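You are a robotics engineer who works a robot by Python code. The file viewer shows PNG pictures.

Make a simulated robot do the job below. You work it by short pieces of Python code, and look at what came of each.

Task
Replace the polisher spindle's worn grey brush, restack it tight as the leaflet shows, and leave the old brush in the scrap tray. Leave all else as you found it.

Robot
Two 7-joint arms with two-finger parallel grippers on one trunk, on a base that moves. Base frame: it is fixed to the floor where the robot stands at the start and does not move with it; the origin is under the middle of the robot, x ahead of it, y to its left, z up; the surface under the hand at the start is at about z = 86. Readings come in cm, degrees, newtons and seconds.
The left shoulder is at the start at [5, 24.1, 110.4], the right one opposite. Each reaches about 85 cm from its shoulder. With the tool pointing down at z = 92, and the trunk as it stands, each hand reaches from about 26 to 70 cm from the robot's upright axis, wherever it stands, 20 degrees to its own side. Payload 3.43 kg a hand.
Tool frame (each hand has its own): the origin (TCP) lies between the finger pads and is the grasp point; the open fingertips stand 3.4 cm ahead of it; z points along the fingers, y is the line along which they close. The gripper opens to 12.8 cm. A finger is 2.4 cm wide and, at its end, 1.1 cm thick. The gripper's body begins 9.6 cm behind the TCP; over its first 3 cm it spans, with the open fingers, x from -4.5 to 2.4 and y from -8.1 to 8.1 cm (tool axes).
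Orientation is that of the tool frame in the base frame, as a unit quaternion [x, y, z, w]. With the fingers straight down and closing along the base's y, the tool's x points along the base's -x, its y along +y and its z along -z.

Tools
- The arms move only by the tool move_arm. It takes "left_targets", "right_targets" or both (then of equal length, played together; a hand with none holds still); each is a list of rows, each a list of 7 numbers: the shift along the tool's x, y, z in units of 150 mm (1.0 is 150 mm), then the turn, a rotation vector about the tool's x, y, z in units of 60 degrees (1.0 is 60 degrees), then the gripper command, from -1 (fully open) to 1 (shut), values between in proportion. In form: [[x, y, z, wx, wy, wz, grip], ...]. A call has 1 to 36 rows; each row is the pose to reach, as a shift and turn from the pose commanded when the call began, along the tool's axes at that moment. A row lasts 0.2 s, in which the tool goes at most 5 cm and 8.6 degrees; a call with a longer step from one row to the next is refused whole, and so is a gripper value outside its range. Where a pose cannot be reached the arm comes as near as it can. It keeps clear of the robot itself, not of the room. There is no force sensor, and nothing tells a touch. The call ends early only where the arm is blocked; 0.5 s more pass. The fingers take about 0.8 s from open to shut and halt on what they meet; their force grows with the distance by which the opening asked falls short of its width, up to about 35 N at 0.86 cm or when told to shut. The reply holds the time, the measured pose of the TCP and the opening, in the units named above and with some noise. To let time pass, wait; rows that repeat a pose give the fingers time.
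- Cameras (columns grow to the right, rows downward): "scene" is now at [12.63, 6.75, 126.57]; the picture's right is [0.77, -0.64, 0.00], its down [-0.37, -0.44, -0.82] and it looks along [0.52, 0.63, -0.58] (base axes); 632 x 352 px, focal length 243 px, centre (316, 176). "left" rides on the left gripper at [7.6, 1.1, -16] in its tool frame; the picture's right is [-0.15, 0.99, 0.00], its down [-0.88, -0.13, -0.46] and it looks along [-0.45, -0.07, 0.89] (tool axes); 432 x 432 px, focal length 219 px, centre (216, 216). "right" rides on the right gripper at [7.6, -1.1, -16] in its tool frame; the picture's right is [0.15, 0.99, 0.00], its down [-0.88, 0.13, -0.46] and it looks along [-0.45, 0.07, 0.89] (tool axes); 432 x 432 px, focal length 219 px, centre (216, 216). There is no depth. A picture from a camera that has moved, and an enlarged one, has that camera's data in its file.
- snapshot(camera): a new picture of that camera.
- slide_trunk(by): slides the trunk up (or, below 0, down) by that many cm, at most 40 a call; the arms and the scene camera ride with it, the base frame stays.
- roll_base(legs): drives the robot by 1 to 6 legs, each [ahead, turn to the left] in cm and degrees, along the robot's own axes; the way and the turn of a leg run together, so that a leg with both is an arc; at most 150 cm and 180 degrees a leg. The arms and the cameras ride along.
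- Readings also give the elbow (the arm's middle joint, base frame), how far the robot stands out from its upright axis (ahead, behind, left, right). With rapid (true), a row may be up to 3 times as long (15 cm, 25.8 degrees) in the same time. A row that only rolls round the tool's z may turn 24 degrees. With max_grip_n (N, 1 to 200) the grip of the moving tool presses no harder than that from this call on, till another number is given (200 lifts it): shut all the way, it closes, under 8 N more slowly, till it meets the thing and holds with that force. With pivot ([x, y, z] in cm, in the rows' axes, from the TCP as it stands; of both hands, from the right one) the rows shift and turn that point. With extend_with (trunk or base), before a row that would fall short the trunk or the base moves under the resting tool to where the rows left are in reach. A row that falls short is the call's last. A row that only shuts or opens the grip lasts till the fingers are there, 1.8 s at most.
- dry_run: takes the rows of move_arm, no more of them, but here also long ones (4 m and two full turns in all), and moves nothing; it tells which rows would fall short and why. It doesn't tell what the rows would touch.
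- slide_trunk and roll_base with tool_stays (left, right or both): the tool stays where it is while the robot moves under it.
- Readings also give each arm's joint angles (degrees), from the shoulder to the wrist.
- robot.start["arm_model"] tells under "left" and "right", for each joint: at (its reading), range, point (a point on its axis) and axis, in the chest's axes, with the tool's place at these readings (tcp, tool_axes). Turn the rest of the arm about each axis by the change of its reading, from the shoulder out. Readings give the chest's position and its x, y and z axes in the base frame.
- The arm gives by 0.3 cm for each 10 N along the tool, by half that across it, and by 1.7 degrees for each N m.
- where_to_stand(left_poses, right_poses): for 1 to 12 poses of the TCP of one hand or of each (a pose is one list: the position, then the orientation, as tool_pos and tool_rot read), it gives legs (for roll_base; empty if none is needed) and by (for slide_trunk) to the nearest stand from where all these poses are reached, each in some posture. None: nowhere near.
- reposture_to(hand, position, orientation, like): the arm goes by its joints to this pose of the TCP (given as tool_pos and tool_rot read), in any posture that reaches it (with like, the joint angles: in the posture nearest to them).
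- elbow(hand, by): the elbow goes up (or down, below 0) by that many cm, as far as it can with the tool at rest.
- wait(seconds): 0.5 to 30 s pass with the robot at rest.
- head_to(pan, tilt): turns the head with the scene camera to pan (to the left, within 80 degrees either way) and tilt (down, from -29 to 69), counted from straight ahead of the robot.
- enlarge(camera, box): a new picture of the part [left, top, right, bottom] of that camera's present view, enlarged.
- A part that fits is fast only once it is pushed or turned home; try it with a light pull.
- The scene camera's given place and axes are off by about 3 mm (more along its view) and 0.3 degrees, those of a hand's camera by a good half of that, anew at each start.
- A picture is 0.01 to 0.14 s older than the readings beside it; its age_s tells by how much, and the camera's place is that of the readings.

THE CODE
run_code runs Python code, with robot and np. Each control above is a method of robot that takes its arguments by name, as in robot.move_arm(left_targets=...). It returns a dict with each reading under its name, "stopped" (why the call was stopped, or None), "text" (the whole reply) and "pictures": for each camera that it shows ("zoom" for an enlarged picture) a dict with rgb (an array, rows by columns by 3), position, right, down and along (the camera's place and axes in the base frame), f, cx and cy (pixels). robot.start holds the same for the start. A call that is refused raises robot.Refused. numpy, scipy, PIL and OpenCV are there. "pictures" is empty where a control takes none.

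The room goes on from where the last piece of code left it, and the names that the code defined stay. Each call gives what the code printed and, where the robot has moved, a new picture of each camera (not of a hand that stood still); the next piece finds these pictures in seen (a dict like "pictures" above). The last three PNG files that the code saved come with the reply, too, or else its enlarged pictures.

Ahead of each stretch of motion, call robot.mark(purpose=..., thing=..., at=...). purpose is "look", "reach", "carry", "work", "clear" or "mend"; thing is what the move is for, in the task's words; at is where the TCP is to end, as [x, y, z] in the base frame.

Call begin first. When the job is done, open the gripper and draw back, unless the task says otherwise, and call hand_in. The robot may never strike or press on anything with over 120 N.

Request:
begin()

```text
The code runs in /workdir/runs/start0.
time_s: 0.0
left_tool_pos: [30.32, 42.2, 115.21]
left_tool_rot: [-0.001, 1.0, 0.0, 0.0]
left_grip_width: 12.79
left_joint angles: [12.3, 124.4, 15.2, 100.4, 130.5, -108.0, 18.2]
left_elbow: [3.2, 49.2, 128.28]
right_tool_pos: [44.02, 0.33, 113.92]
right_tool_rot: [0.0, 1.0, 0.0, 0.0]
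right_grip_width: 12.81
right_joint angles: [115.4, 3.5, -74.1, 65.4, 107.7, -115.2, 69.5]
right_elbow: [32.75, -24.31, 124.34]
trunk travel left (down, up): [-27.5, 12.6]
robot x, y, heading: [0.21, 0.2, 0.0]
stands out: [48.5, 28.0, 56.4, 30.9]
chest position: [0.06, 0.03, 110.3]
chest axes: [[1.0, 0.0, 0.0], [0.0, 1.0, 0.0], [0.0, 0.0, 1.0]]
head pan, tilt: [50.1, 35.4]
at 0 s; pictures: scene, right, left
```

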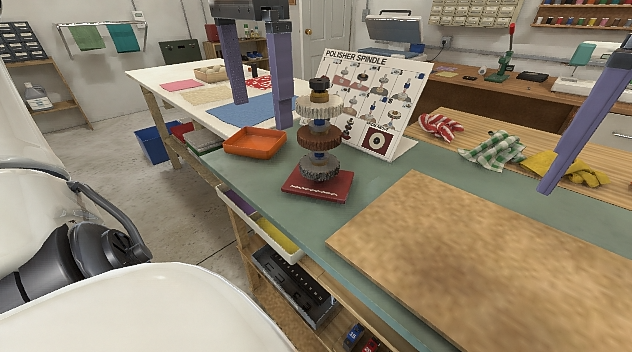

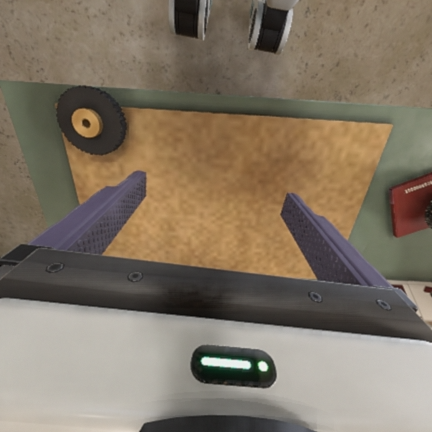

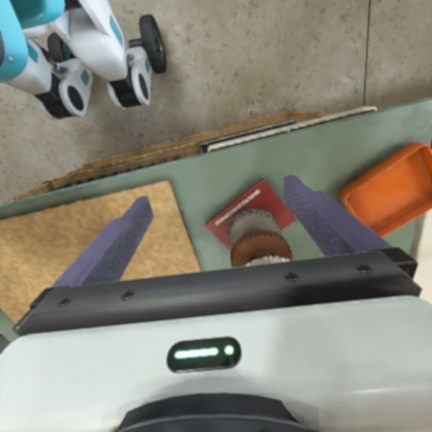

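```python
from PIL import Image
import cv2
def save(p,name,scale=1):
    im=Image.fromarray(p['rgb'])
    if scale!=1: im=im.resize((int(im.width*scale),int(im.height*scale)),Image.LANCZOS)
    im.save(name)
r=robot.enlarge(camera='scene',box=[310,40,440,170]); z1=r['pictures']['zoom']; print(z1['rgb'].shape); save(z1,'a.png')
r=robot.enlarge(camera='scene',box=[260,70,380,210]); z2=r['pictures']['zoom']; save(z2,'b.png')
print(r['text'])
print(robot.start.keys())
for k,v in robot.start['pictures'].items(): print(k,{a:b for a,b in v.items() if a!='rgb'})
print(robot.start['arm_model'])
```

```text
(352, 632, 3)
2.51 times; it has an f, cx and cy of its own
dict_keys(['stopped', 'text', 'time_s', 'left_tool_pos', 'left_tool_rot', 'left_grip_width', 'left_joint angles', 'left_elbow', 'right_tool_pos', 'right_tool_rot', 'right_grip_width', 'right_joint angles', 'right_elbow', 'trunk travel left (down, up)', 'robot x, y, heading', 'stands out', 'chest position', 'chest axes', 'head pan, tilt', 'pictures', 'arm_model'])
scene {'position': array([ 12.63,   6.75, 126.57]), 'right': array([ 0.7677, -0.6408,  0.    ]), 'down': array([-0.371 , -0.4445, -0.8153]), 'along': array([ 0.5225,  0.6259, -0.579 ]), 'f': 243.0, 'cx': 316.0, 'cy': 176.0, 'age_s': 0.02}
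right {'position': array([ 36.58,  -0.66, 129.9 ]), 'right': array([-1.460e-01,  9.893e-01,  7.000e-04]), 'down': array([0.8807, 0.1297, 0.4555]), 'along': array([ 0.4505,  0.0671, -0.8902]), 'f': 218.6, 'cx': 216.0, 'cy': 216.0, 'age_s': 0.025}
left {'position': array([ 22.78,  43.28, 131.18]), 'right': array([0.1427, 0.9898, 0.0021]), 'down': array([ 0.8803, -0.128 ,  0.4569]), 'along': array([ 0.4525, -0.0633, -0.8895]), 'f': 218.6, 'cx': 216.0, 'cy': 216.0, 'age_s': 0.038}
{'left': {'at': [12.25, 124.41, 15.21, 100.42, 130.52, -107.96, 18.17], 'range': [[-66.0, 170.0], [-23.0, 147.0], [-147.0, 147.0], [2.0, 144.0], [-164.0, 164.0], [-115.0, 115.0], [-172.0, 172.0]], 'point': [[5.0, 17.68, 0.0], [5.0, 24.12, 0.0], [3.88, 31.79, 5.14], [3.08, 49.39, 17.95], [11.84, 48.13, 22.16], [30.28, 42.11, 28.48], [30.29, 42.11, 22.98]], 'axis': [[0.0, -1.0, 0.0], [0.9772, 0.0, 0.2122], [0.1199, -0.825, -0.5523], [0.4254, 0.5454, -0.7222], [-0.9039, 0.2951, -0.3096], [-0.31, -0.9507, -0.001], [-0.0015, -0.0005, 1.0]], 'slides': [False, False, False, False, False, False, False], 'tcp': [30.32, 42.12, 4.88], 'tool_axes': [[-1.0, -0.0019, -0.0015], [-0.0019, 1.0, 0.0005], [0.0015, 0.0005, -1.0]]}, 'right': {'at': [115.36, 3.46, -74.14, 65.37, 107.71, -115.17, 69.48], 'range': [[-66.0, 170.0], [-23.0, 147.0], [-147.0, 147.0], [2.0, 144.0], [-164.0, 164.0], [-115.0, 115.0], [-172.0, 172.0]], 'point': [[5.0, -17.67, 0.0], [5.0, -24.11, 0.0], [13.39, -24.68, 3.98], [32.83, -24.07, 13.8], [37.57, -16.84, 18.43], [44.04, 0.45, 27.11], [44.04, 0.45, 21.61]], 'axis': [[0.0, -1.0, 0.0], [0.4284, 0.0, -0.9036], [0.902, -0.0604, 0.4276], [-0.427, -0.2728, 0.8621], [0.3172, 0.8476, 0.4253], [0.9366, -0.3505, 0.0], [0.0, 0.0, -1.0]], 'slides': [False, False, False, False, False, False, False], 'tcp':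 [44.04, 0.45, 3.51], 'tool_axes': [[-1.0, 0.0, 0.0], [0.0, 1.0, 0.0], [0.0, 0.0, -1.0]]}}
at 0 s; pictures: a.png, b.png
```

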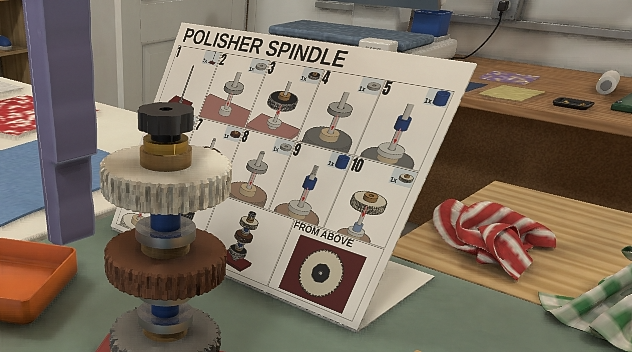

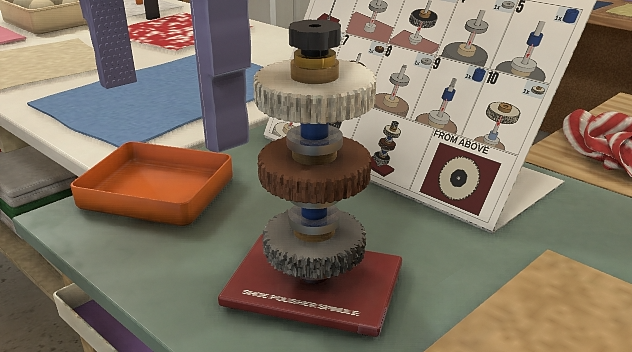

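```python
r=robot.enlarge(camera='scene',box=[325,50,430,108]); z=r['pictures']['zoom']; save(z,'a.png',2)
r=robot.enlarge(camera='scene',box=[310,85,415,160]); z=r['pictures']['zoom']; save(z,'b.png',2)
r=robot.enlarge(camera='scene',box=[270,72,375,130]); z=r['pictures']['zoom']; save(z,'c.png',2)
print(r['text'])
```

```text
6.02 times; it has an f, cx and cy of its own
at 0 s; pictures: a.png, b.png, c.png
```

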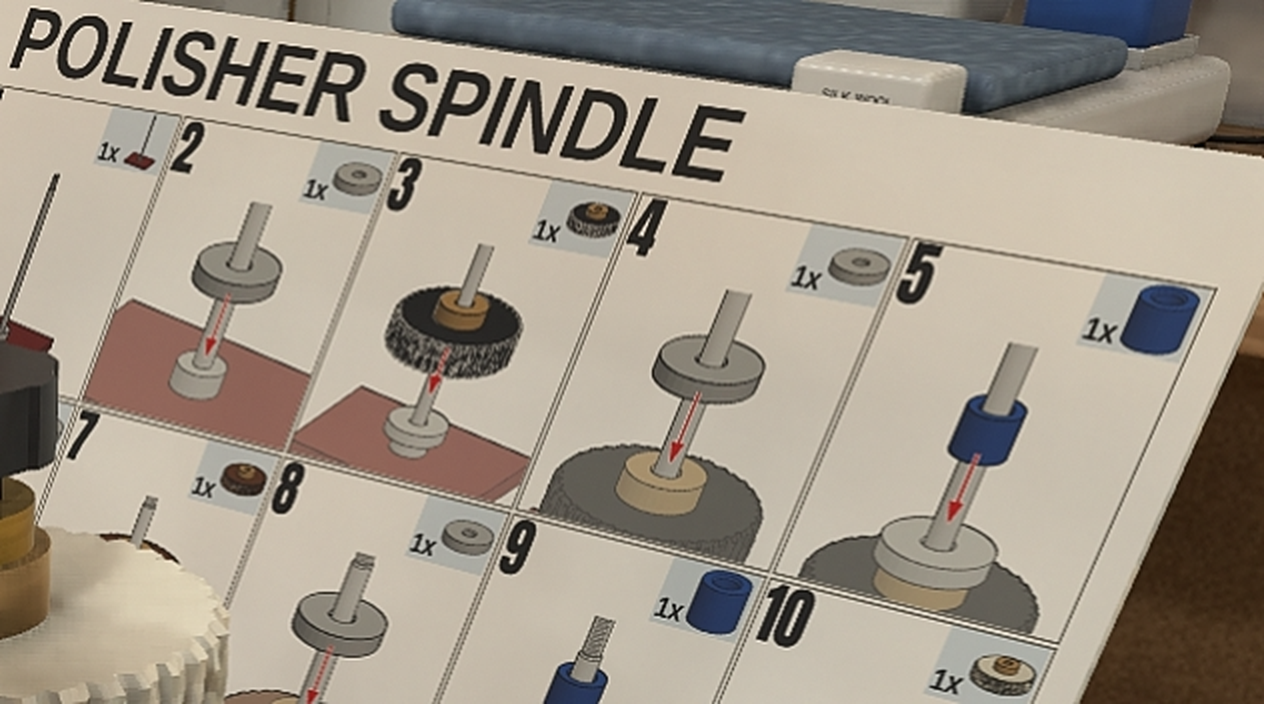

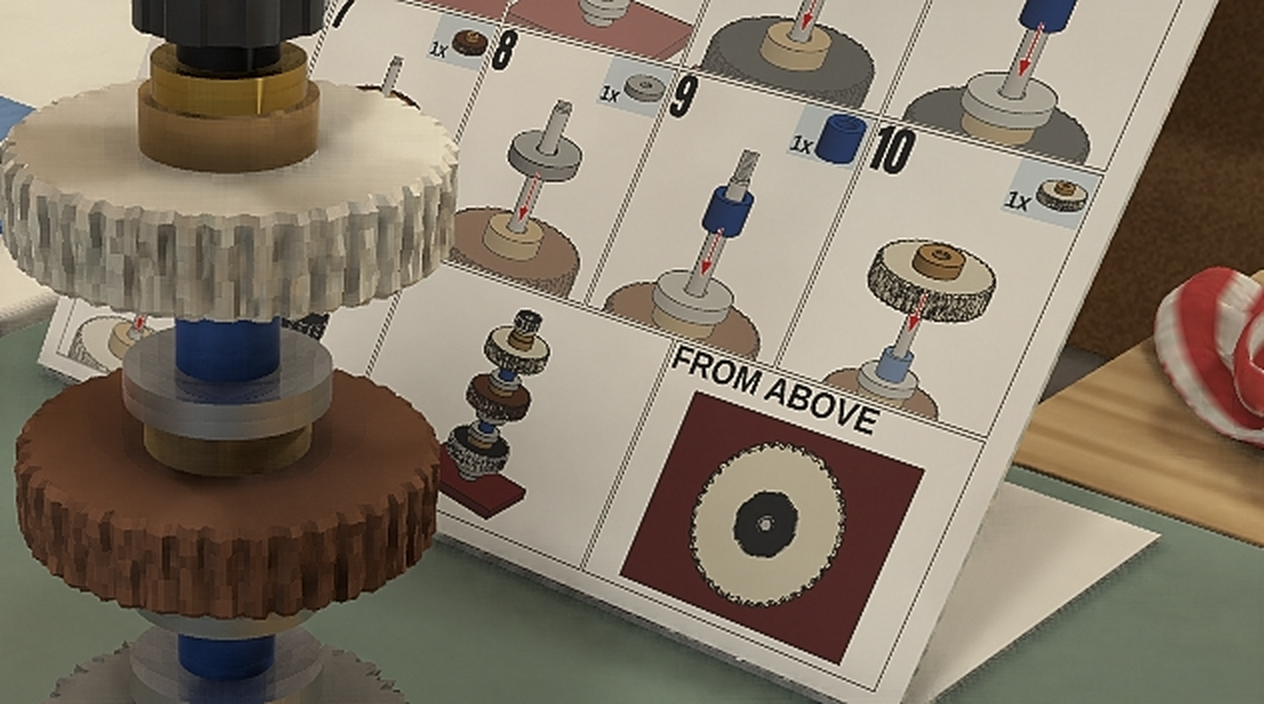

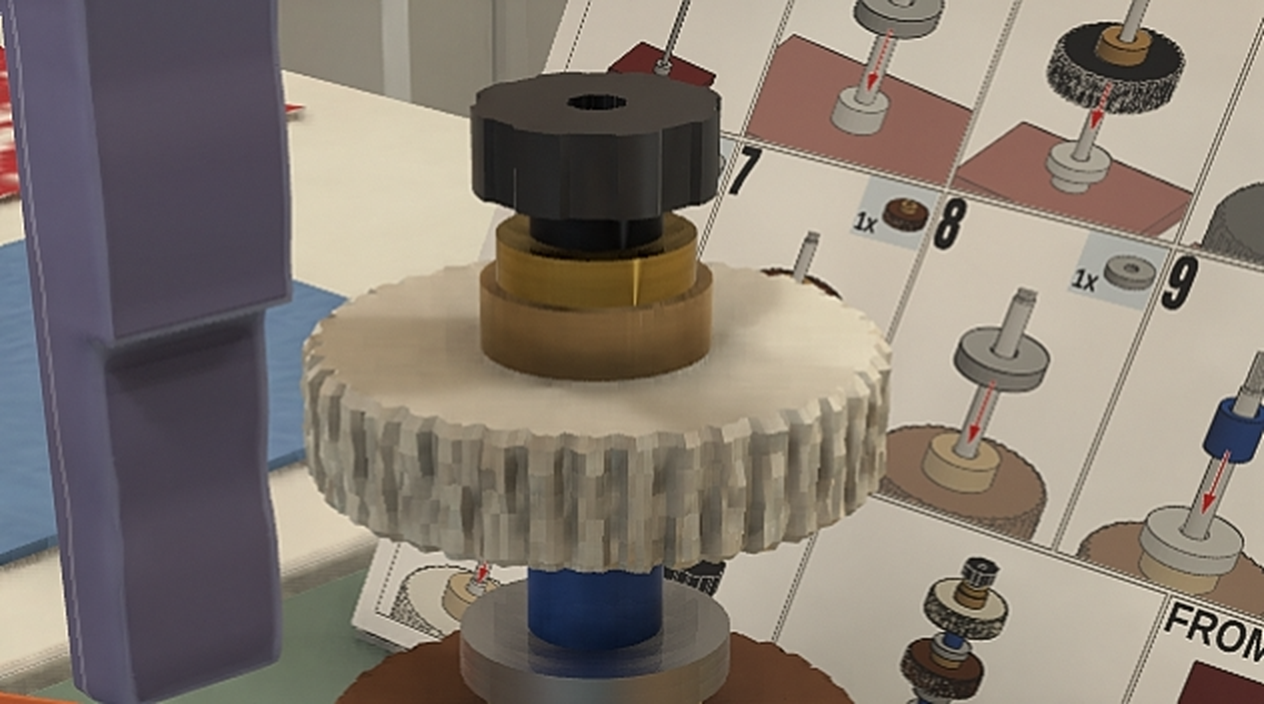

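```python
r=robot.enlarge(camera='scene',box=[268,118,373,177]); zl=r['pictures']['zoom']; save(zl,'a.png',2)
r=robot.enlarge(camera='scene',box=[268,152,373,211]); zb=r['pictures']['zoom']; save(zb,'b.png',2)
r=robot.enlarge(camera='right',box=[45,75,145,175]); zr=r['pictures']['zoom']; save(zr,'c.png',2)
print(r['text'])
```

```text
4.32 times; it has an f, cx and cy of its own
at 0 s; pictures: a.png, b.png, c.png
```

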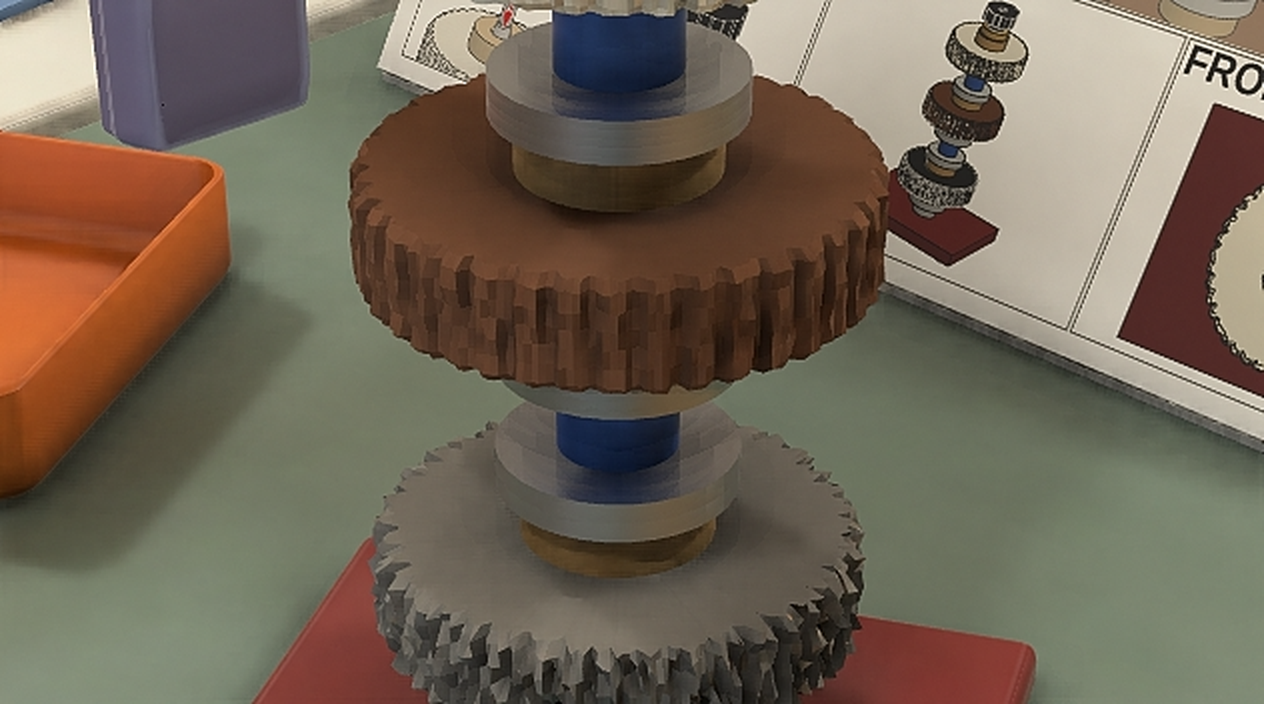

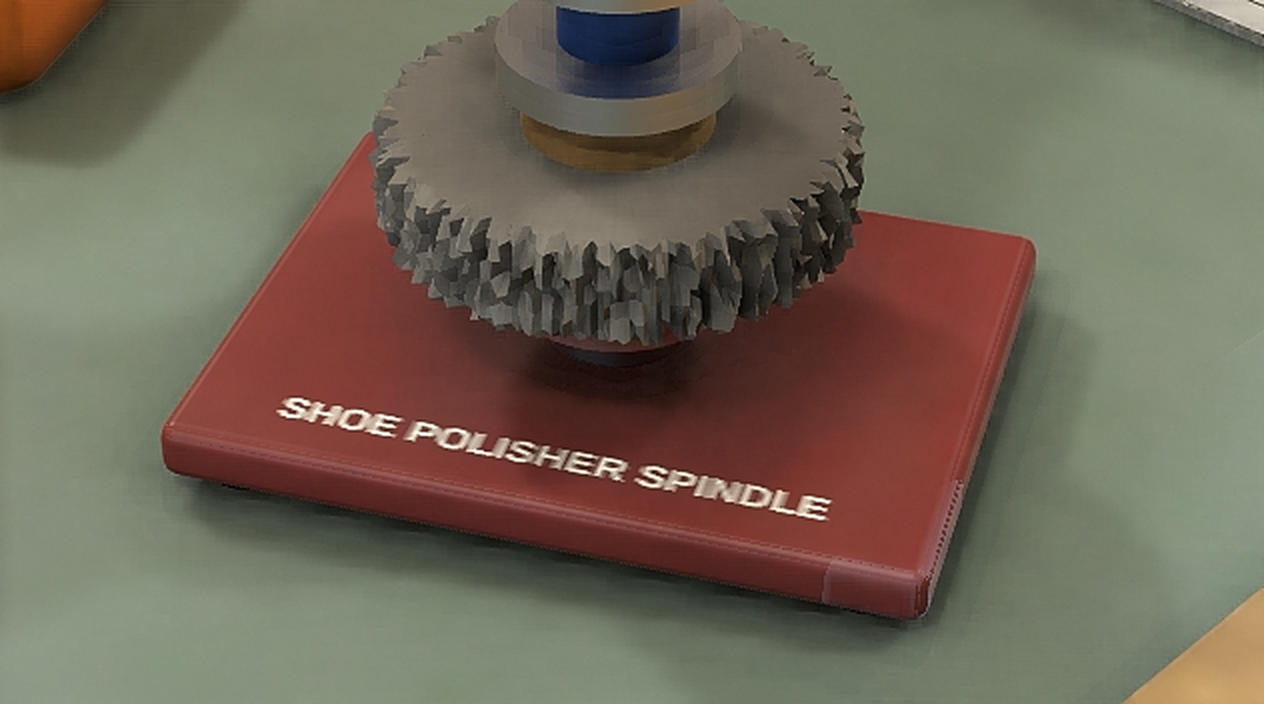

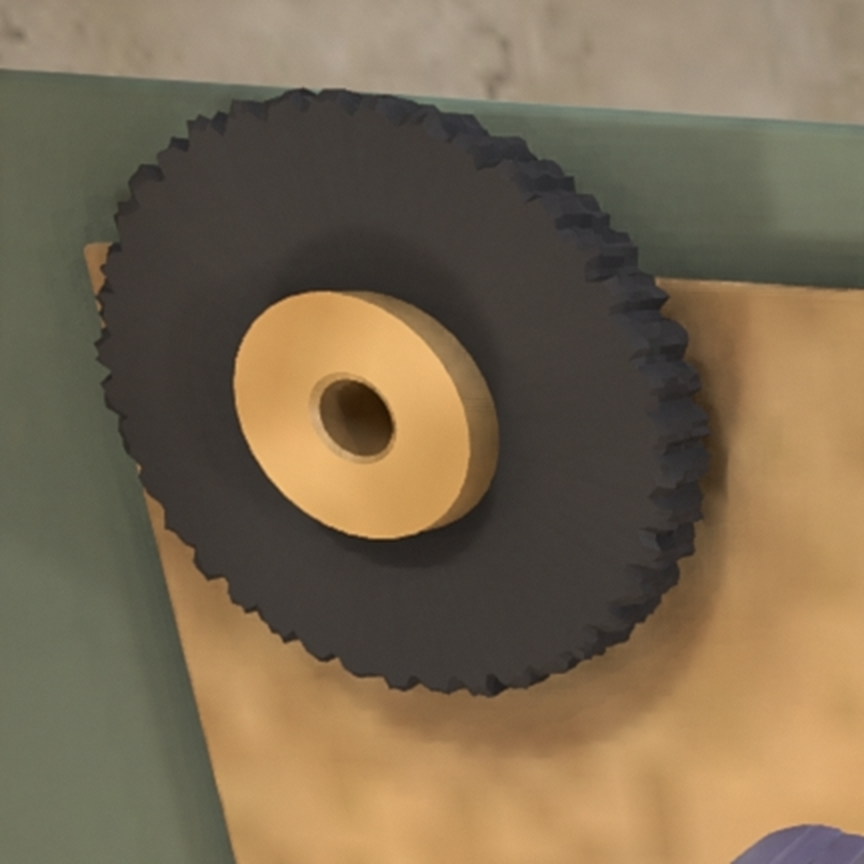

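```python
from scipy.spatial.transform import Rotation as Rot
from scipy.optimize import least_squares
def ray(p,u,v):
    d=np.array(p['along'])+np.array(p['right'])*(u-p['cx'])/p['f']+np.array(p['down'])*(v-p['cy'])/p['f']
    return np.array(p['position']),d/np.linalg.norm(d)
def onz(p,u,v,z):
    o,d=ray(p,u,v); return o+d*(z-o[2])/d[2]
def proj(p,X):
    X=np.asarray(X,float)-np.array(p['position'])
    a=X@np.array(p['along'])
    return np.stack([p['cx']+p['f']*(X@np.array(p['right']))/a,p['cy']+p['f']*(X@np.array(p['down']))/a],-1)
def tri(*obs):
    A=np.zeros((3,3));b=np.zeros(3);rs=[]
    for p,u,v in obs:
        o,d=ray(p,u,v);M=np.eye(3)-np.outer(d,d);A+=M;b+=M@o;rs.append((o,M))
    X=np.linalg.solve(A,b)
    return X,[round(float(np.linalg.norm(M@(X-o))),2) for o,M in rs]
np.set_printoptions(precision=2,suppress=True)
r=robot.enlarge(camera='left',box=[180,160,310,290]); zL=r['pictures']['zoom']; save(zL,'a.png',2)
r=robot.enlarge(camera='right',box=[332,110,432,260]); zR=r['pictures']['zoom']; save(zR,'b.png',2)
S0=robot.start['pictures']
save(S0['scene'],'c.png',2)
print({a:b for a,b in zL.items() if a!='rgb'},zL['rgb'].shape)
print({a:b for a,b in zR.items() if a!='rgb'},zR['rgb'].shape)
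print({a:b for a,b in zb.items() if a!='rgb'},zb['rgb'].shape)
```

```text
{'position': array([ 22.78,  43.28, 131.18]), 'right': array([0.14, 0.99, 0.  ]), 'down': array([ 0.88, -0.13,  0.46]), 'along': array([ 0.45, -0.06, -0.89]), 'f': 726.4, 'cx': 119.6, 'cy': 186.1, 'age_s': 0.038} (432, 432, 3)
{'position': array([ 36.58,  -0.66, 129.9 ]), 'right': array([-0.15,  0.99,  0.  ]), 'down': array([0.88, 0.13, 0.46]), 'along': array([ 0.45,  0.07, -0.89]), 'f': 629.6, 'cx': -190.1, 'cy': 305.3, 'age_s': 0.025} (432, 432, 3)
{'position': array([ 12.63,   6.75, 126.57]), 'right': array([ 0.77, -0.64,  0.  ]), 'down': array([-0.37, -0.44, -0.82]), 'along': array([ 0.52,  0.63, -0.58]), 'f': 1449.9, 'cx': 289.2, 'cy': 143.2, 'age_s': 0.02} (352, 632, 3)
at 0 s; pictures: a.png, b.png, c.png
```

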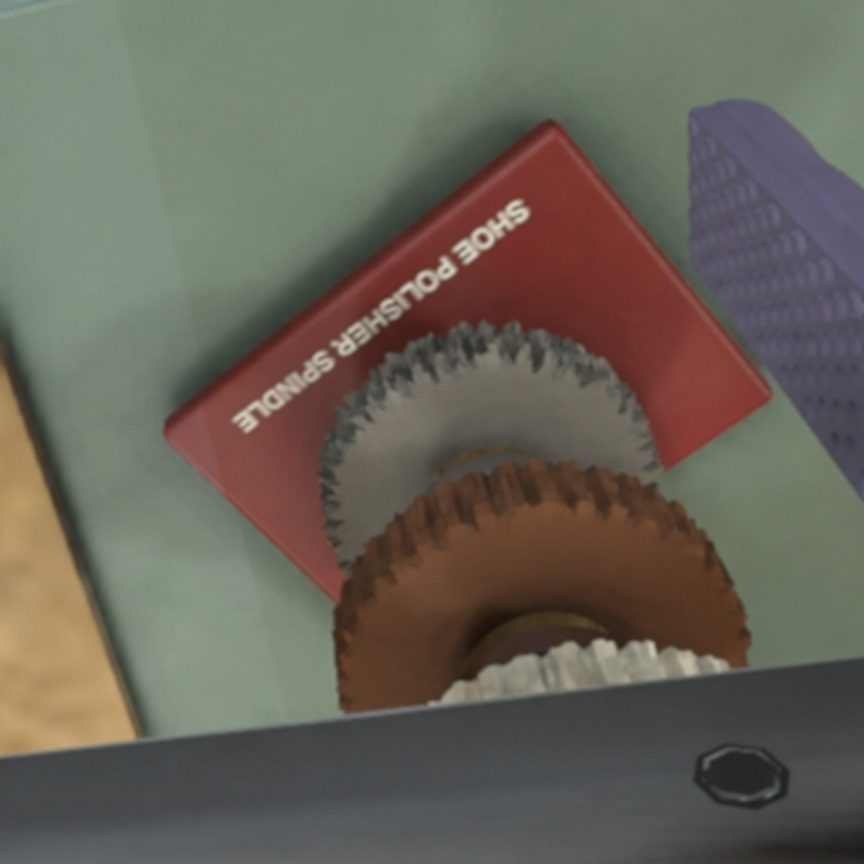

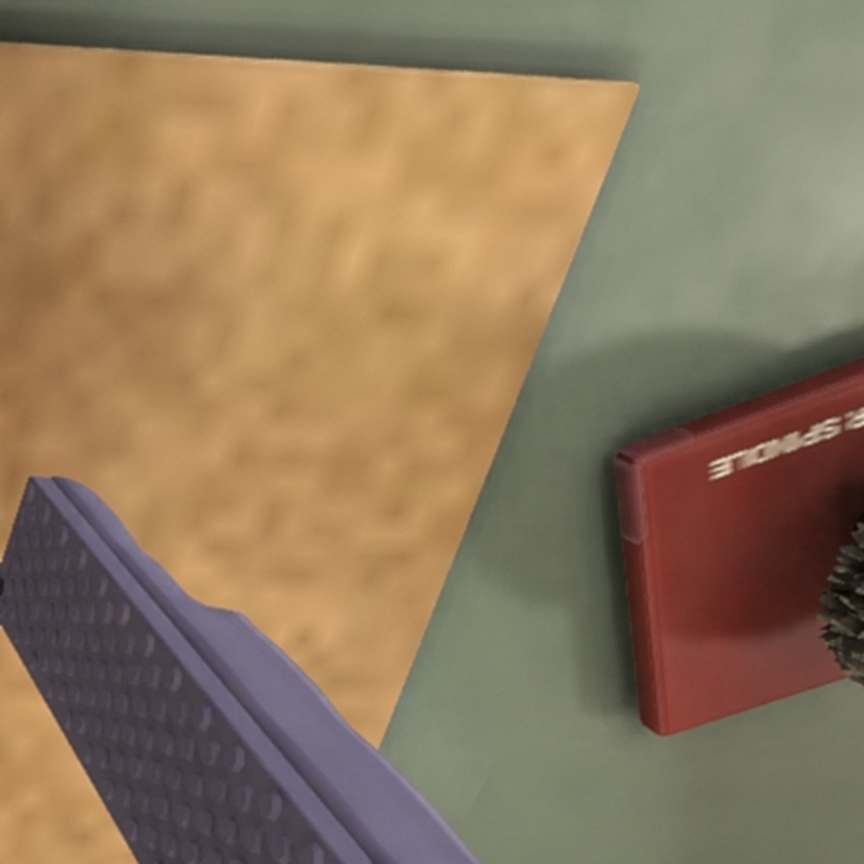

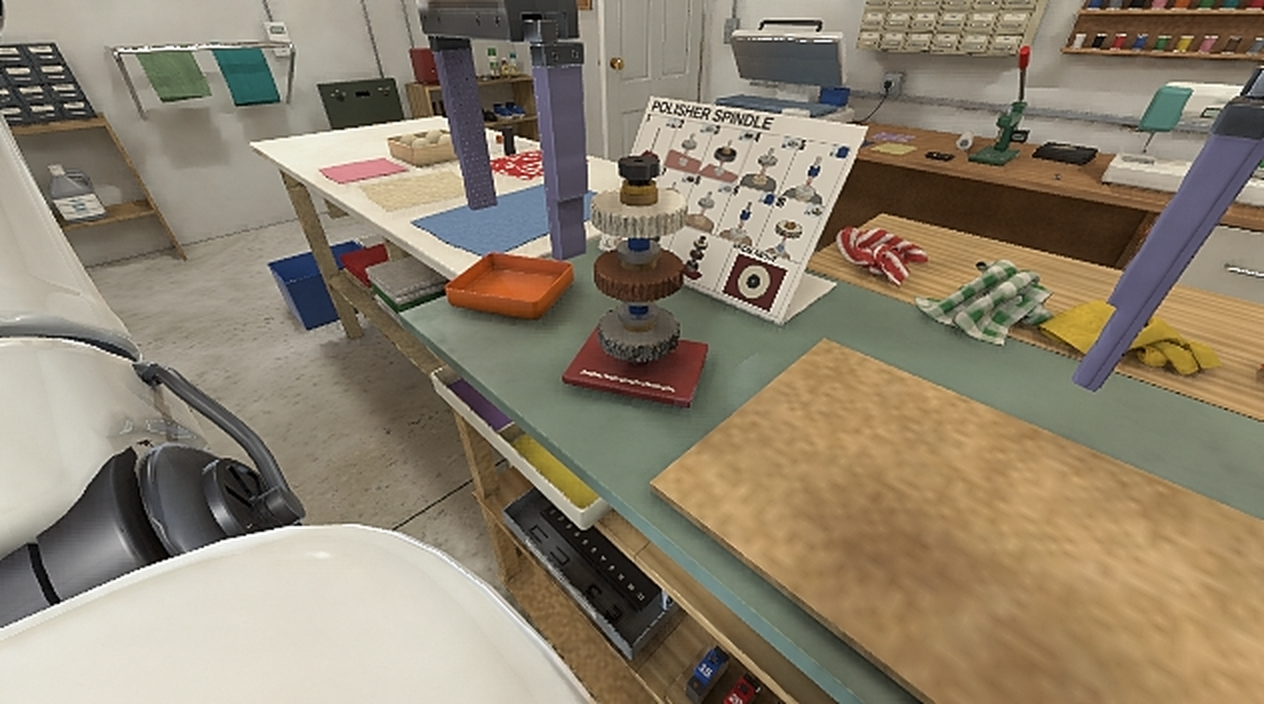

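```python
h=lambda p,u,v:(p,u/2,v/2)
# plate top corners
print('near right',tri(h(zb,922,578),h(zL,168,433),h(zR,630,460)))
print('near left',tri(h(zb,166,428),h(zL,553,127)))
print('far right',tri(h(zb,1033,241),h(zR,664,733)))
print('txt E',tri(h(zb,820,508),h(zL,243,421),h(zR,720,468)))
print('txt S',tri(h(zb,292,408),h(zL,520,212)))
sc=S0['scene'];rc=S0['right'];lc=S0['left']
print('board corner',tri(h(sc,651,485),h(zR,638,85),(lc,168,181)))
for z in (86,86.5):
  print(z,'board far',onz(sc,827/2,339/2,z),'right corner',onz(zr,85/2,243/2,z))
print('new brush top',[onz(zr,352/2,417/2,z) for z in (89,90,91)])
print('tray',[onz(sc,u/2,v/2,88) for u,v in [(446,288),(492,254),(574,263),(538,302)]])
print('tray',[onz(lc,u,v,88) for u,v in [(341,197),(417,143),(382,235)]])
print('leaflet',onz(sc,782/2,323/2,85),onz(sc,837/2,286/2,85))
```

```text
near right (array([47.02, 37.26, 87.21]), [0.34, 0.15, 0.28])
near left (array([37.98, 51.16, 87.04]), [0.09, 0.09])
far right (array([56.88, 43.25, 88.22]), [0.33, 0.33])
txt E (array([46.65, 39.96, 87.71]), [0.44, 0.14, 0.36])
txt S (array([40.61, 50.  , 87.03]), [0.16, 0.16])
board corner (array([35.36, 31.21, 86.77]), [0.61, 0.51, 0.34])
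86 board far [73.82 34.47 86.  ] right corner [ 40.61 -29.09  86.  ]
86.5 board far [73.07 34.13 86.5 ] right corner [ 40.57 -28.77  86.5 ]
new brush top [array([ 42.77, -22.45,  89.  ]), array([ 42.61, -21.92,  90.  ]), array([ 42.46, -21.38,  91.  ])]
tray [array([35.33, 82.78, 88.  ]), array([47.62, 90.49, 88.  ]), array([57.4, 77.1, 88. ]), array([44.74, 68.73, 88.  ])]
tray [array([44.07, 67.19, 88.  ]), array([34.81, 80.21, 88.  ]), array([55.23, 77.76, 88.  ])]
leaflet [73.89 42.39 85.  ] [92.23 43.68 85.  ]
at 0 s; pictures: none, as the robot has not moved
```

```python
zt=robot.enlarge(camera='scene',box=[270,72,375,130])['pictures']['zoom']
zm=robot.enlarge(camera='scene',box=[310,85,415,160])['pictures']['zoom']
def axis_from(p,u,v,dist):
    o,d=ray(p,u,v); return o+d*dist/np.linalg.norm(d[:2])
D=np.hypot(47.4-12.63,47.2-6.75)
print(axis_from(zt,597/2,102/2,D),axis_from(zl,618/2,440/2,D))
def near(p,u,v,r): # height of the near point of a ring of radius r
    return axis_from(p,u/2,v/2,D-r)[2]
def rad(p,u1,u2,v):
    a=axis_from(p,u1/2,v/2,D);b=axis_from(p,u2/2,v/2,D);return np.linalg.norm(a-b)/2
rows=[('nut',zt,471,721,105,133,219),('neck',zt,531,663,235,None,251),('brass',zt,496,697,236,260,308),('whub',zt,480,712,283,309,380),('white',zt,303,891,365,435,572),
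('sp9',zt,528,663,615,None,647),('w8',zl,486,753,75,121,166),('bhub',zl,512,726,165,None,212),('brown',zl,349,889,185,282,392),('w6',zl,497,740,350,None,418),('sp5',zl,556,680,440,None,471),('w4',zl,495,742,450,503,542),('ghub',zl,520,716,530,None,577),('grey',zb,372,863,150,250,343)]
for n,p,u1,u2,v,vt,vb in rows:
    r_=rad(p,u1,u2,v); print(n,'dia %.2f'%(2*r_),'top',None if vt is None else round(near(p,(u1+u2)/2,vt,r_),2),'bot',round(near(p,(u1+u2)/2,vb,r_),2))
print('hole',2*rad(zt,568,627,102))
```

```text
[ 47.39  47.21 113.4 ] [47.45 47.15 95.26]
nut dia 4.37 top 113.44 bot 112.02
neck dia 2.37 top None bot 111.18
brass dia 3.60 top 111.21 bot 110.37
whub dia 4.19 top 110.45 bot 109.19
white dia 10.76 top 109.37 bot 106.96
sp9 dia 2.61 top None bot 103.79
w8 dia 5.23 top 103.73 bot 102.81
bhub dia 4.27 top None bot 101.62
brown dia 10.78 top 101.79 bot 99.47
w6 dia 5.05 top None bot 97.26
sp5 dia 2.63 top None bot 95.29
w4 dia 5.25 top 95.31 bot 94.37
ghub dia 4.25 top None bot 93.18
grey dia 10.66 top 93.38 bot 91.05
hole 1.0306814580643173
at 0 s; pictures: 012_zoom.png, 013_zoom.png
```

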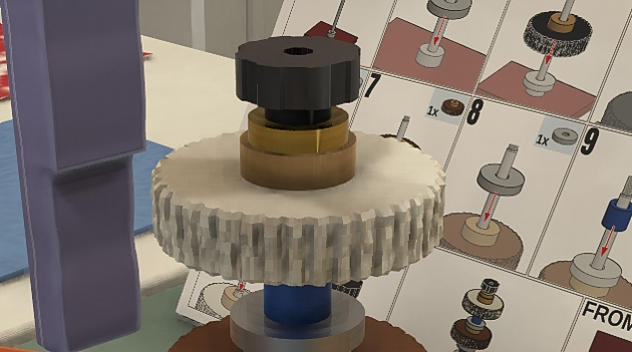

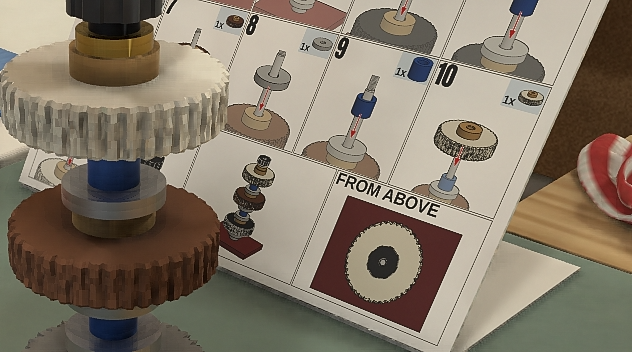

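```python
AM=robot.start['arm_model']
def fk(side,q,chest=(0.06,0.03,110.3),pts=False):
    m=AM[side];R=np.eye(3);t=np.zeros(3);P=[]
    for i in range(7):
        a=np.array(m['axis'][i]);a=a/np.linalg.norm(a);p=np.array(m['point'][i])
        P.append(R@p+t+chest)
        Ri=Rot.from_rotvec(a*np.radians(q[i]-m['at'][i])).as_matrix()
        t=R@(p-Ri@p)+t;R=R@Ri
    pos=R@np.array(m['tcp'])+t+chest; Rt=R@np.array(m['tool_axes']).T
    return (pos,Rt,np.array(P)) if pts else (pos,Rt)
def ik(side,pos,R,q0,chest=(0.06,0.03,110.3),margin=3,w=0.002):
    rg=np.array(AM[side]['range']);lo=rg[:,0]+margin;hi=rg[:,1]-margin
    q0=np.clip(np.array(q0,float),lo+1e-3,hi-1e-3)
    def f(q):
        p,Rt=fk(side,q,chest)
        return np.r_[p-pos,20*Rot.from_matrix(Rt@R.T).as_rotvec(),w*(q-q0)]
    s=least_squares(f,q0,bounds=(lo,hi));return s.x,np.linalg.norm(s.fun[:6])
def ori(az,tilt=0):
    # az: heading the fingers lean toward (camera is on the opposite side); tilt from straight down
    return Rot.from_euler('z',az,degrees=True).as_matrix()@Rot.from_euler('y',-tilt,degrees=True).as_matrix()@np.diag([-1.,1,-1])
print(ori(0,30))
qL=np.array(robot.start['left_joint angles']);qR=np.array(robot.start['right_joint angles'])
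for dz in (0,6,12):
  ch=(0.06,0.03,110.3+dz);print('trunk',dz)
  for n,p,R in [('nut',(47.4,47.2,115),ori(0)),('nut up',(47.4,47.2,119.5),ori(0)),('tilt top',(46,47,118),ori(10,32)),('tilt low',(46,47,95),ori(10,32)),('board',(45,22,90),ori(0)),('board far',(60,12,90),ori(0)),('board tilt',(55,20,90),ori(10,32)),('tray',(45,78,91),ori(45,32)),('new',(42,-21,91),ori(-40,32))]:
    q,e=ik('left',np.array(p),R,qL,ch);print('  ',n,q.round(0),round(e,2),fk('left',q,ch,True)[2][3])
```

```text
[[-0.87  0.    0.5 ]
 [ 0.    1.    0.  ]
 [-0.5   0.   -0.87]]
trunk 0
   nut [ -29.  141.   24.   55.  134. -102.   -5.] 0.0 [ 18.63  42.99 130.92]
   nut up [ -33.  144.   32.   42.  131. -111.   -9.] 0.0 [ 20.5   41.5  130.91]
   tilt top [  4. 124.  18.  93. 114. -78.  23.] 0.0 [  5.74  49.65 128.02]
   tilt low [ 14. 104. -14. 116.  83. -58.  39.] 0.0 [  5.28  54.32 117.67]
   board [-49. 144.  41. 105. 118. -64.  49.] 0.0 [ 25.6   41.29 126.07]
   board far [-63. 144.  57.  92. 111. -57.  47.] 8.91 [ 28.78  41.   121.17]
   board tilt [-60. 144.  51. 110.  72. -59.  89.] 0.0 [ 28.15  41.09 122.31]
   tray [ 34.  78. -15.  60.  61. -71.  19.] 0.0 [ 10.53  54.36 105.64]
   new [-63. 144.  65. 129.  68. -26.  65.] 20.07 [ 28.74  40.89 121.42]
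trunk 6
   nut [-29. 136.  23.  67. 131. -93.  -1.] 0.0 [ 17.57  45.15 135.45]
   nut up [ -29.  140.   24.   59.  133. -100.   -4.] 0.0 [ 18.26  43.6  136.59]
   tilt top [  6. 116.  14. 102. 106. -74.  28.] 0.0 [  5.43  51.79 130.45]
   tilt low [  8. 101. -18. 117.  74. -51.  44.] 0.0 [  6.15  54.65 122.04]
   board [-58. 144.  41. 106. 111. -58.  52.] 0.0 [ 27.71  41.3  128.85]
   board far [-63. 144.  49.  95. 109. -46.  48.] 10.29 [ 28.79  41.13 126.92]
   board tilt [-63. 144.  44. 111.  63. -51.  96.] 1.41 [ 28.79  41.23 126.78]
   tray [ 25.  77. -16.  59.  63. -62.  21.] 0.0 [ 10.1   54.18 110.18]
   new [-63. 144.  58. 130.  61. -22.  69.] 22.06 [ 28.77  40.98 127.2 ]
trunk 12
   nut [-30. 132.  21.  75. 128. -85.   2.] 0.0 [ 17.36  46.72 139.73]
   nut up [-29. 135.  22.  69. 131. -91.  -0.] 0.0 [ 17.44  45.6  141.04]
   tilt top [  9. 108.   8. 109.  96. -72.  32.] 0.0 [  5.53  53.59 132.16]
   tilt low [ -2.  95. -16. 115.  63. -47.  48.] 0.0 [  7.04  55.07 124.44]
   board [-63. 144.  37. 106. 105. -49.  55.] 1.14 [ 28.76  41.38 132.58]
   board far [-63. 144.  42.  99. 108. -37.  49.] 12.42 [ 28.78  41.28 132.71]
   board tilt [-63. 144.  34. 112.  54. -39. 104.] 4.26 [ 28.75  41.45 132.51]
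   tray [ 23.  73. -18.  55.  63. -55.  21.] 0.0 [ 10.63  53.53 113.91]
   new [-63. 144.  42. 128. 161.   8. -41.] 25.45 [ 28.78  41.27 132.72]
at 0 s; pictures: none, as the robot has not moved
```

```python
rg=np.array(AM['left']['range'])
def marg(q): return np.min(np.minimum(q-rg[:,0],rg[:,1]-q))
qn=np.array([90,40,-70,80,100,-80,60.])
for dz in (0,6,12):
  ch=(0.06,0.03,110.3+dz);print('trunk',dz)
  for n,p,R in [('nut',(47.4,47.2,115),ori(0)),('nut up',(47.4,47.2,119.5),ori(0)),('nut up30',(47.4,47.2,119.5),ori(30)),('tilt top',(46,47,119),ori(10,32)),('tilt low',(46,47,95),ori(10,32)),('board',(45,22,90),ori(0)),('board far',(60,12,90),ori(0)),('board tilt',(55,20,90),ori(10,32)),('tray',(45,78,91),ori(45,32)),('new',(42,-21,91),ori(-40,32))]:
    q,e=ik('left',np.array(p),R,qn,ch);print('  ',n,q.round(0),round(e,2),fk('left',q,ch,True)[2][3])
print(robot.where_to_stand(left_poses=[[47.4,47.2,119.5,0,1,0,0],[45,22,90,0,1,0,0],[42,-21,91]+list(Rot.from_matrix(ori(-40,32)).as_quat())])['text'])
```

```text
trunk 0
   nut [ 141.   48. -126.   55.  114. -112.    1.] 0.0 [ 19.85  46.06 126.6 ]
   nut up [ 146.   37. -144.   43.  127. -112.   -7.] 0.12 [ 20.42  42.02 130.53]
   nut up30 [ 146.   37. -144.   43.  127. -112.   23.] 0.12 [ 20.42  42.02 130.53]
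   tilt top [ 114.   70.  -63.   91.   83. -112.   27.] 0.0 [ 15.81  52.69 116.15]
   tilt low [ 85.  92. -76. 116.  76. -72.  36.] 0.0 [  5.79  55.19 110.72]
   board [ 89.  48. -83. 105.  91. -97.  57.] 0.0 [ 27.17  45.96 110.15]
   board far [ 92.  14. -86.  53.  89. -94.  39.] 0.0 [ 35.64  29.48 111.38]
   board tilt [ 86.  44. -86. 110.  57. -85.  77.] 0.0 [ 28.59  44.36 108.84]
   tray [ 82.  85. -79.  60.  76. -62.  23.] 0.0 [  9.73  54.85 110.  ]
   new [ 93. -10. -91.  90.  64. -73.  64.] 0.0 [ 35.24  16.96 111.78]
trunk 6
   nut [ 128.   58. -107.   67.  102. -112.    8.] 0.0 [ 19.76  49.34 126.96]
   nut up [ 138.   51. -121.   59.  110. -112.    4.] 0.0 [ 19.78  47.07 131.2 ]
   nut up30 [ 138.   51. -121.   59.  110. -112.   34.] 0.0 [ 19.78  47.07 131.2 ]
   tilt top [ 105.   78.  -63.  101.   83. -103.   30.] 0.0 [ 12.92  54.04 119.31]
   tilt low [ 79.  93. -82. 117.  69. -61.  40.] 0.0 [  5.51  55.2  116.5 ]
   board [ 83.  49. -86. 106.  85. -90.  57.] 0.0 [ 26.95  46.04 113.81]
   board far [ 86.  14. -88.  53.  87. -89.  40.] 0.0 [ 35.59  29.53 114.43]
   board tilt [ 79.  44. -88. 109.  49. -80.  79.] 0.0 [ 28.36  44.2  111.88]
   tray [ 75.  84. -84.  59.  80. -52.  25.] 0.0 [ 10.08  54.78 115.17]
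   new [ 86. -10. -96.  89.  57. -70.  66.] 0.0 [ 35.14  16.85 113.77]
trunk 12
   nut [ 108.   64.  -86.   75.   93. -112.   12.] 0.0 [ 19.81  51.02 127.27]
   nut up [ 124.   60. -102.   69.  100. -112.   10.] 0.0 [ 19.77  49.89 131.54]
   nut up30 [ 124.   60. -102.   69.  100. -112.   40.] 0.0 [ 19.77  49.89 131.54]
   tilt top [ 97.  84. -65. 108.  83. -93.  32.] 0.0 [  9.81  54.81 123.71]
   tilt low [ 73.  91. -87. 115.  62. -52.  45.] 0.0 [  6.34  55.18 122.  ]
   board [ 78.  48. -90. 103.  80. -83.  56.] 0.0 [ 26.9   45.69 117.47]
   board far [ 81.  12. -90.  50.  84. -83.  38.] 0.0 [ 35.38  28.82 117.49]
   board tilt [ 72.  43. -90. 106.  42. -75.  81.] 0.0 [ 28.08  43.64 114.92]
   tray [ 67.  81. -87.  55.  84. -43.  26.] 0.0 [ 11.45  54.44 119.77]
   new [  78.  -10. -100.   86.   50.  -66.   66.] 0.0 [ 34.48  16.66 115.76]
legs: [[7.5, 0.0]]
by: 10.0
at 0 s; pictures: scene
```

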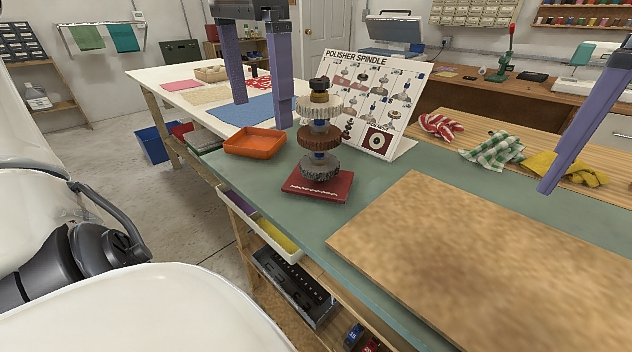

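```python
robot.mark(purpose='reach',thing='spindle nut',at=[47.4,47.2,115.0])
r=robot.slide_trunk(by=10)
print(r['text']); last=r
ch=tuple(r['chest position'])
q0=np.array(r['left_joint angles'])
for like in ([135,50,-120,70,105,-105,10],):
    q1,e=ik('left',np.array([45,46,124.]),ori(0),like,ch);print(q1,e)
    for s in np.linspace(0,1,9):
        p,R,P=fk('left',q0+(q1-q0)*s,ch,True);print(p,R[:,2],P[3])
z=robot.enlarge(camera='scene',box=[300,85,430,200])['pictures']['zoom'];save(z,'a.png',2)
```

```text
time_s: 1.8
left_tool_pos: [30.34, 42.17, 125.14]
left_tool_rot: [-0.001, 1.0, 0.0, -0.001]
left_grip_width: 12.79
left_joint angles: [12.2, 124.3, 15.3, 100.5, 130.5, -108.0, 18.2]
left_elbow: [2.86, 49.37, 138.37]
right_tool_pos: [44.17, 0.37, 123.81]
right_tool_rot: [0.0, 1.0, 0.0, 0.0]
right_grip_width: 12.81
right_joint angles: [115.3, 3.5, -74.1, 65.4, 107.6, -115.1, 69.5]
right_elbow: [32.81, -24.09, 134.27]
trunk travel left (down, up): [-37.5, 2.6]
robot x, y, heading: [0.21, 0.2, 0.0]
stands out: [48.6, 28.0, 56.5, 31.0]
chest position: [-0.05, 0.02, 120.35]
chest axes: [[1.0, 0.0, -0.0002], [0.0, 1.0, -0.0001], [0.0002, 0.0001, 1.0]]
head pan, tilt: [50.1, 35.4]
[ 143.93   53.53 -124.58   66.73  112.98 -112.      8.17] 0.0003841406977241235
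[ 30.26  42.11 125.19] [ 0. -0. -1.] [  3.05  49.44 138.26]
[ 29.13  47.17 122.81] [ 0.07 -0.18 -0.98] [  0.35  52.16 132.94]
[ 29.68  49.55 118.93] [ 0.11 -0.35 -0.93] [  0.46  54.03 127.48]
[ 32.11  49.35 115.19] [ 0.1  -0.47 -0.87] [  3.08  55.01 123.17]
[ 35.7   47.38 112.84] [ 0.05 -0.53 -0.84] [  7.36  55.09 121.02]
[ 39.46  44.88 112.42] [-0.02 -0.51 -0.86] [ 12.1   54.34 121.53]
[ 42.64  43.21 114.04] [-0.06 -0.41 -0.91] [ 16.03  52.84 124.61]
[ 44.73  43.45 117.8 ] [-0.05 -0.23 -0.97] [ 18.06  50.71 129.64]
[ 45.  46. 124.] [ 0.  0. -1.] [ 17.5   48.09 135.63]
at 2 s; pictures: scene, right, left, a.png
```

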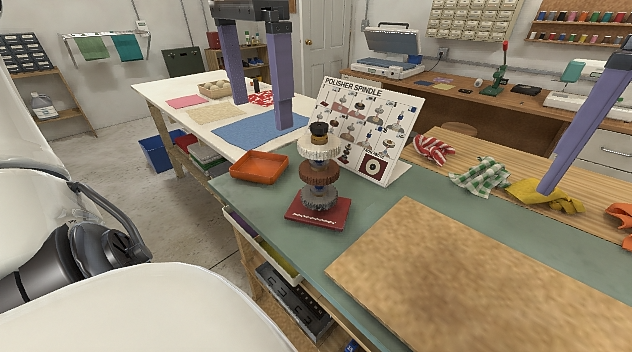

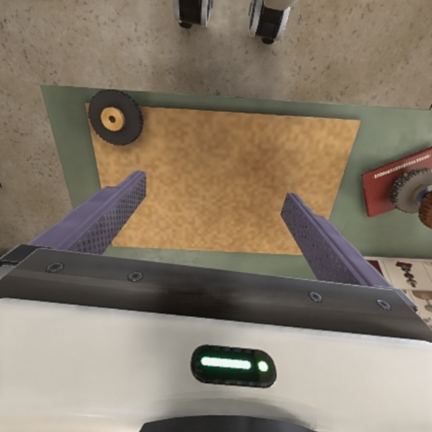

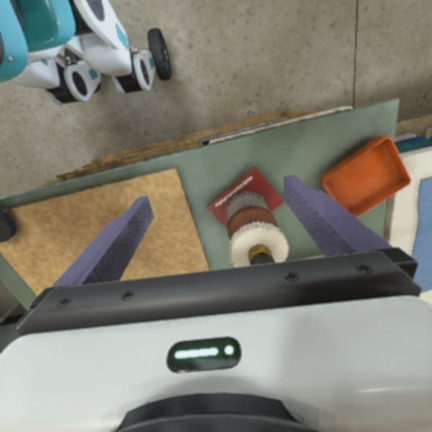

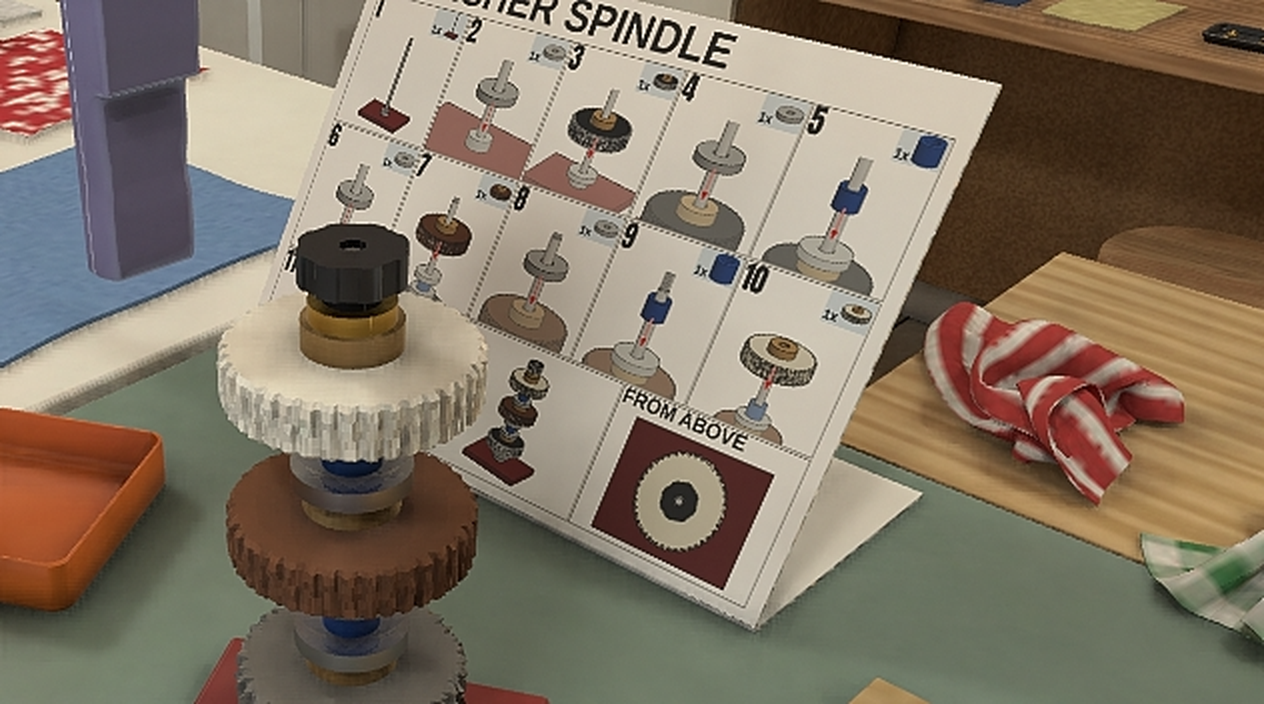

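```python
def cur(r,side='left'):
    return np.array(r[side+'_tool_pos']),Rot.from_quat(r[side+'_tool_rot']).as_matrix()
def rows_from(p0,R0,poses):
    out=[]
    for p,R,g in poses:
        out.append(list(R0.T@(np.array(p)-p0)/15)+list(np.degrees(Rot.from_matrix(R0.T@R).as_rotvec())/60)+[g])
    return [[float(x) for x in o] for o in out]
p0,R0=cur(last)
seq=[((47.4,47.2,119),ori(0),-1),((47.4,47.2,115),ori(0),-1),((47.4,47.2,119),ori(0),-1),((48,25,110),ori(0),-1),((48,25,90),ori(0),-1),((58,15,90),ori(0),-1)]
print(robot.dry_run(left_targets=rows_from(p0,R0,seq))['text'])
for tgt,t in [((40,45,124),15),((38,44,124),20),((36,44,125),20),((40,45,122),25)]:
  for like in ([110,65,-80,90,95,-105,20],):
    q1,e=ik('left',np.array(tgt,float),ori(0,t),like,ch);print(tgt,t,q1,e)
    for s in np.linspace(0,1,7):
        p,R,P=fk('left',q0+(q1-q0)*s,ch,True);print('   ',p,R[:,2],P[3])
```

```text
left hand would fall short: row 6 (row 6: joint 1, 2 at its end (1 is at the shoulder); short by 11.3 cm and 0.0 degrees; another posture of the arm reaches the last pose; with extend_with the robot looks for a place from which the rows are in reach)
(40, 45, 124) 15 [ 145.35   73.74 -105.88   94.33  103.11 -112.     21.58] 0.0021457283196767664
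    [ 30.26  42.11 125.19] [ 0. -0. -1.] [  3.05  49.44 138.26]
    [ 28.13  47.54 123.11] [ 0.1  -0.13 -0.99] [ -0.96  52.1  132.51]
    [ 28.5   49.58 119.61] [ 0.17 -0.25 -0.95] [ -1.13  53.96 126.53]
    [ 31.34  48.84 117.06] [ 0.19 -0.32 -0.93] [  1.83  54.97 122.4 ]
    [ 35.17  46.71 116.91] [ 0.19 -0.31 -0.93] [  6.26  55.15 121.44]
    [ 38.44  44.93 119.34] [ 0.21 -0.2  -0.96] [ 10.06  54.57 123.86]
    [ 40.  45. 124.] [ 0.26 -0.   -0.97] [ 11.39  53.35 128.69]
(38, 44, 124) 20 [ 144.63   79.27  -99.85  103.14  102.21 -112.     25.69] 0.002824026647180049
    [ 30.26  42.11 125.19] [ 0. -0. -1.] [  3.05  49.44 138.26]
    [ 27.84  47.13 123.45] [ 0.1  -0.1  -0.99] [ -1.2   51.86 132.92]
    [ 27.72  49.11 120.39] [ 0.18 -0.2  -0.96] [ -1.94  53.65 127.14]
    [ 29.94  48.58 118.09] [ 0.22 -0.26 -0.94] [  0.34  54.75 122.8 ]
    [ 33.29  46.64 117.88] [ 0.24 -0.26 -0.94] [  4.22  55.18 121.18]
    [ 36.32  44.69 119.98] [ 0.28 -0.17 -0.95] [  7.91  54.97 122.61]
    [ 38.  44. 124.] [ 0.34 -0.   -0.94] [  9.69  54.22 126.43]
(36, 44, 125) 20 [ 165.33   79.26 -119.28  104.48  105.97 -112.     25.76] 0.004113426802266186
    [ 30.26  42.11 125.19] [ 0. -0. -1.] [  3.05  49.44 138.26]
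    [ 27.26  47.33 123.29] [ 0.11 -0.12 -0.99] [ -1.89  51.92 132.44]
    [ 27.13  48.89 119.9 ] [ 0.19 -0.24 -0.95] [ -2.58  53.72 126.09]
    [ 29.65  47.65 117.71] [ 0.22 -0.32 -0.92] [  0.19  54.8  121.68]
    [ 33.    45.25 118.04] [ 0.24 -0.31 -0.92] [  4.38  55.19 120.67]
    [ 35.47  43.55 120.73] [ 0.27 -0.19 -0.94] [  7.54  54.97 123.04]
    [ 36.  44. 125.] [ 0.34 -0.   -0.94] [  7.8   54.26 127.34]
(40, 45, 122) 25 [ 117.14   83.04  -73.22  105.94   95.64 -108.08   23.82] 0.0003984435791862986
    [ 30.26  42.11 125.19] [ 0. -0. -1.] [  3.05  49.44 138.26]
    [ 28.7   46.69 123.72] [ 0.1  -0.05 -0.99] [ -0.39  51.64 133.76]
    [ 28.69  49.15 121.24] [ 0.18 -0.11 -0.98] [ -1.37  53.33 128.85]
    [ 30.46  49.64 119.04] [ 0.24 -0.15 -0.96] [ -0.07  54.48 124.66]
    [ 33.51  48.64 118.15] [ 0.3  -0.15 -0.94] [  2.87  55.08 122.09]
    [ 36.97  46.84 119.13] [ 0.35 -0.1  -0.93] [  6.5   55.13 121.67]
    [ 40.  45. 122.] [ 0.42 -0.   -0.91] [  9.72  54.67 123.44]
at 2 s; pictures: scene
```

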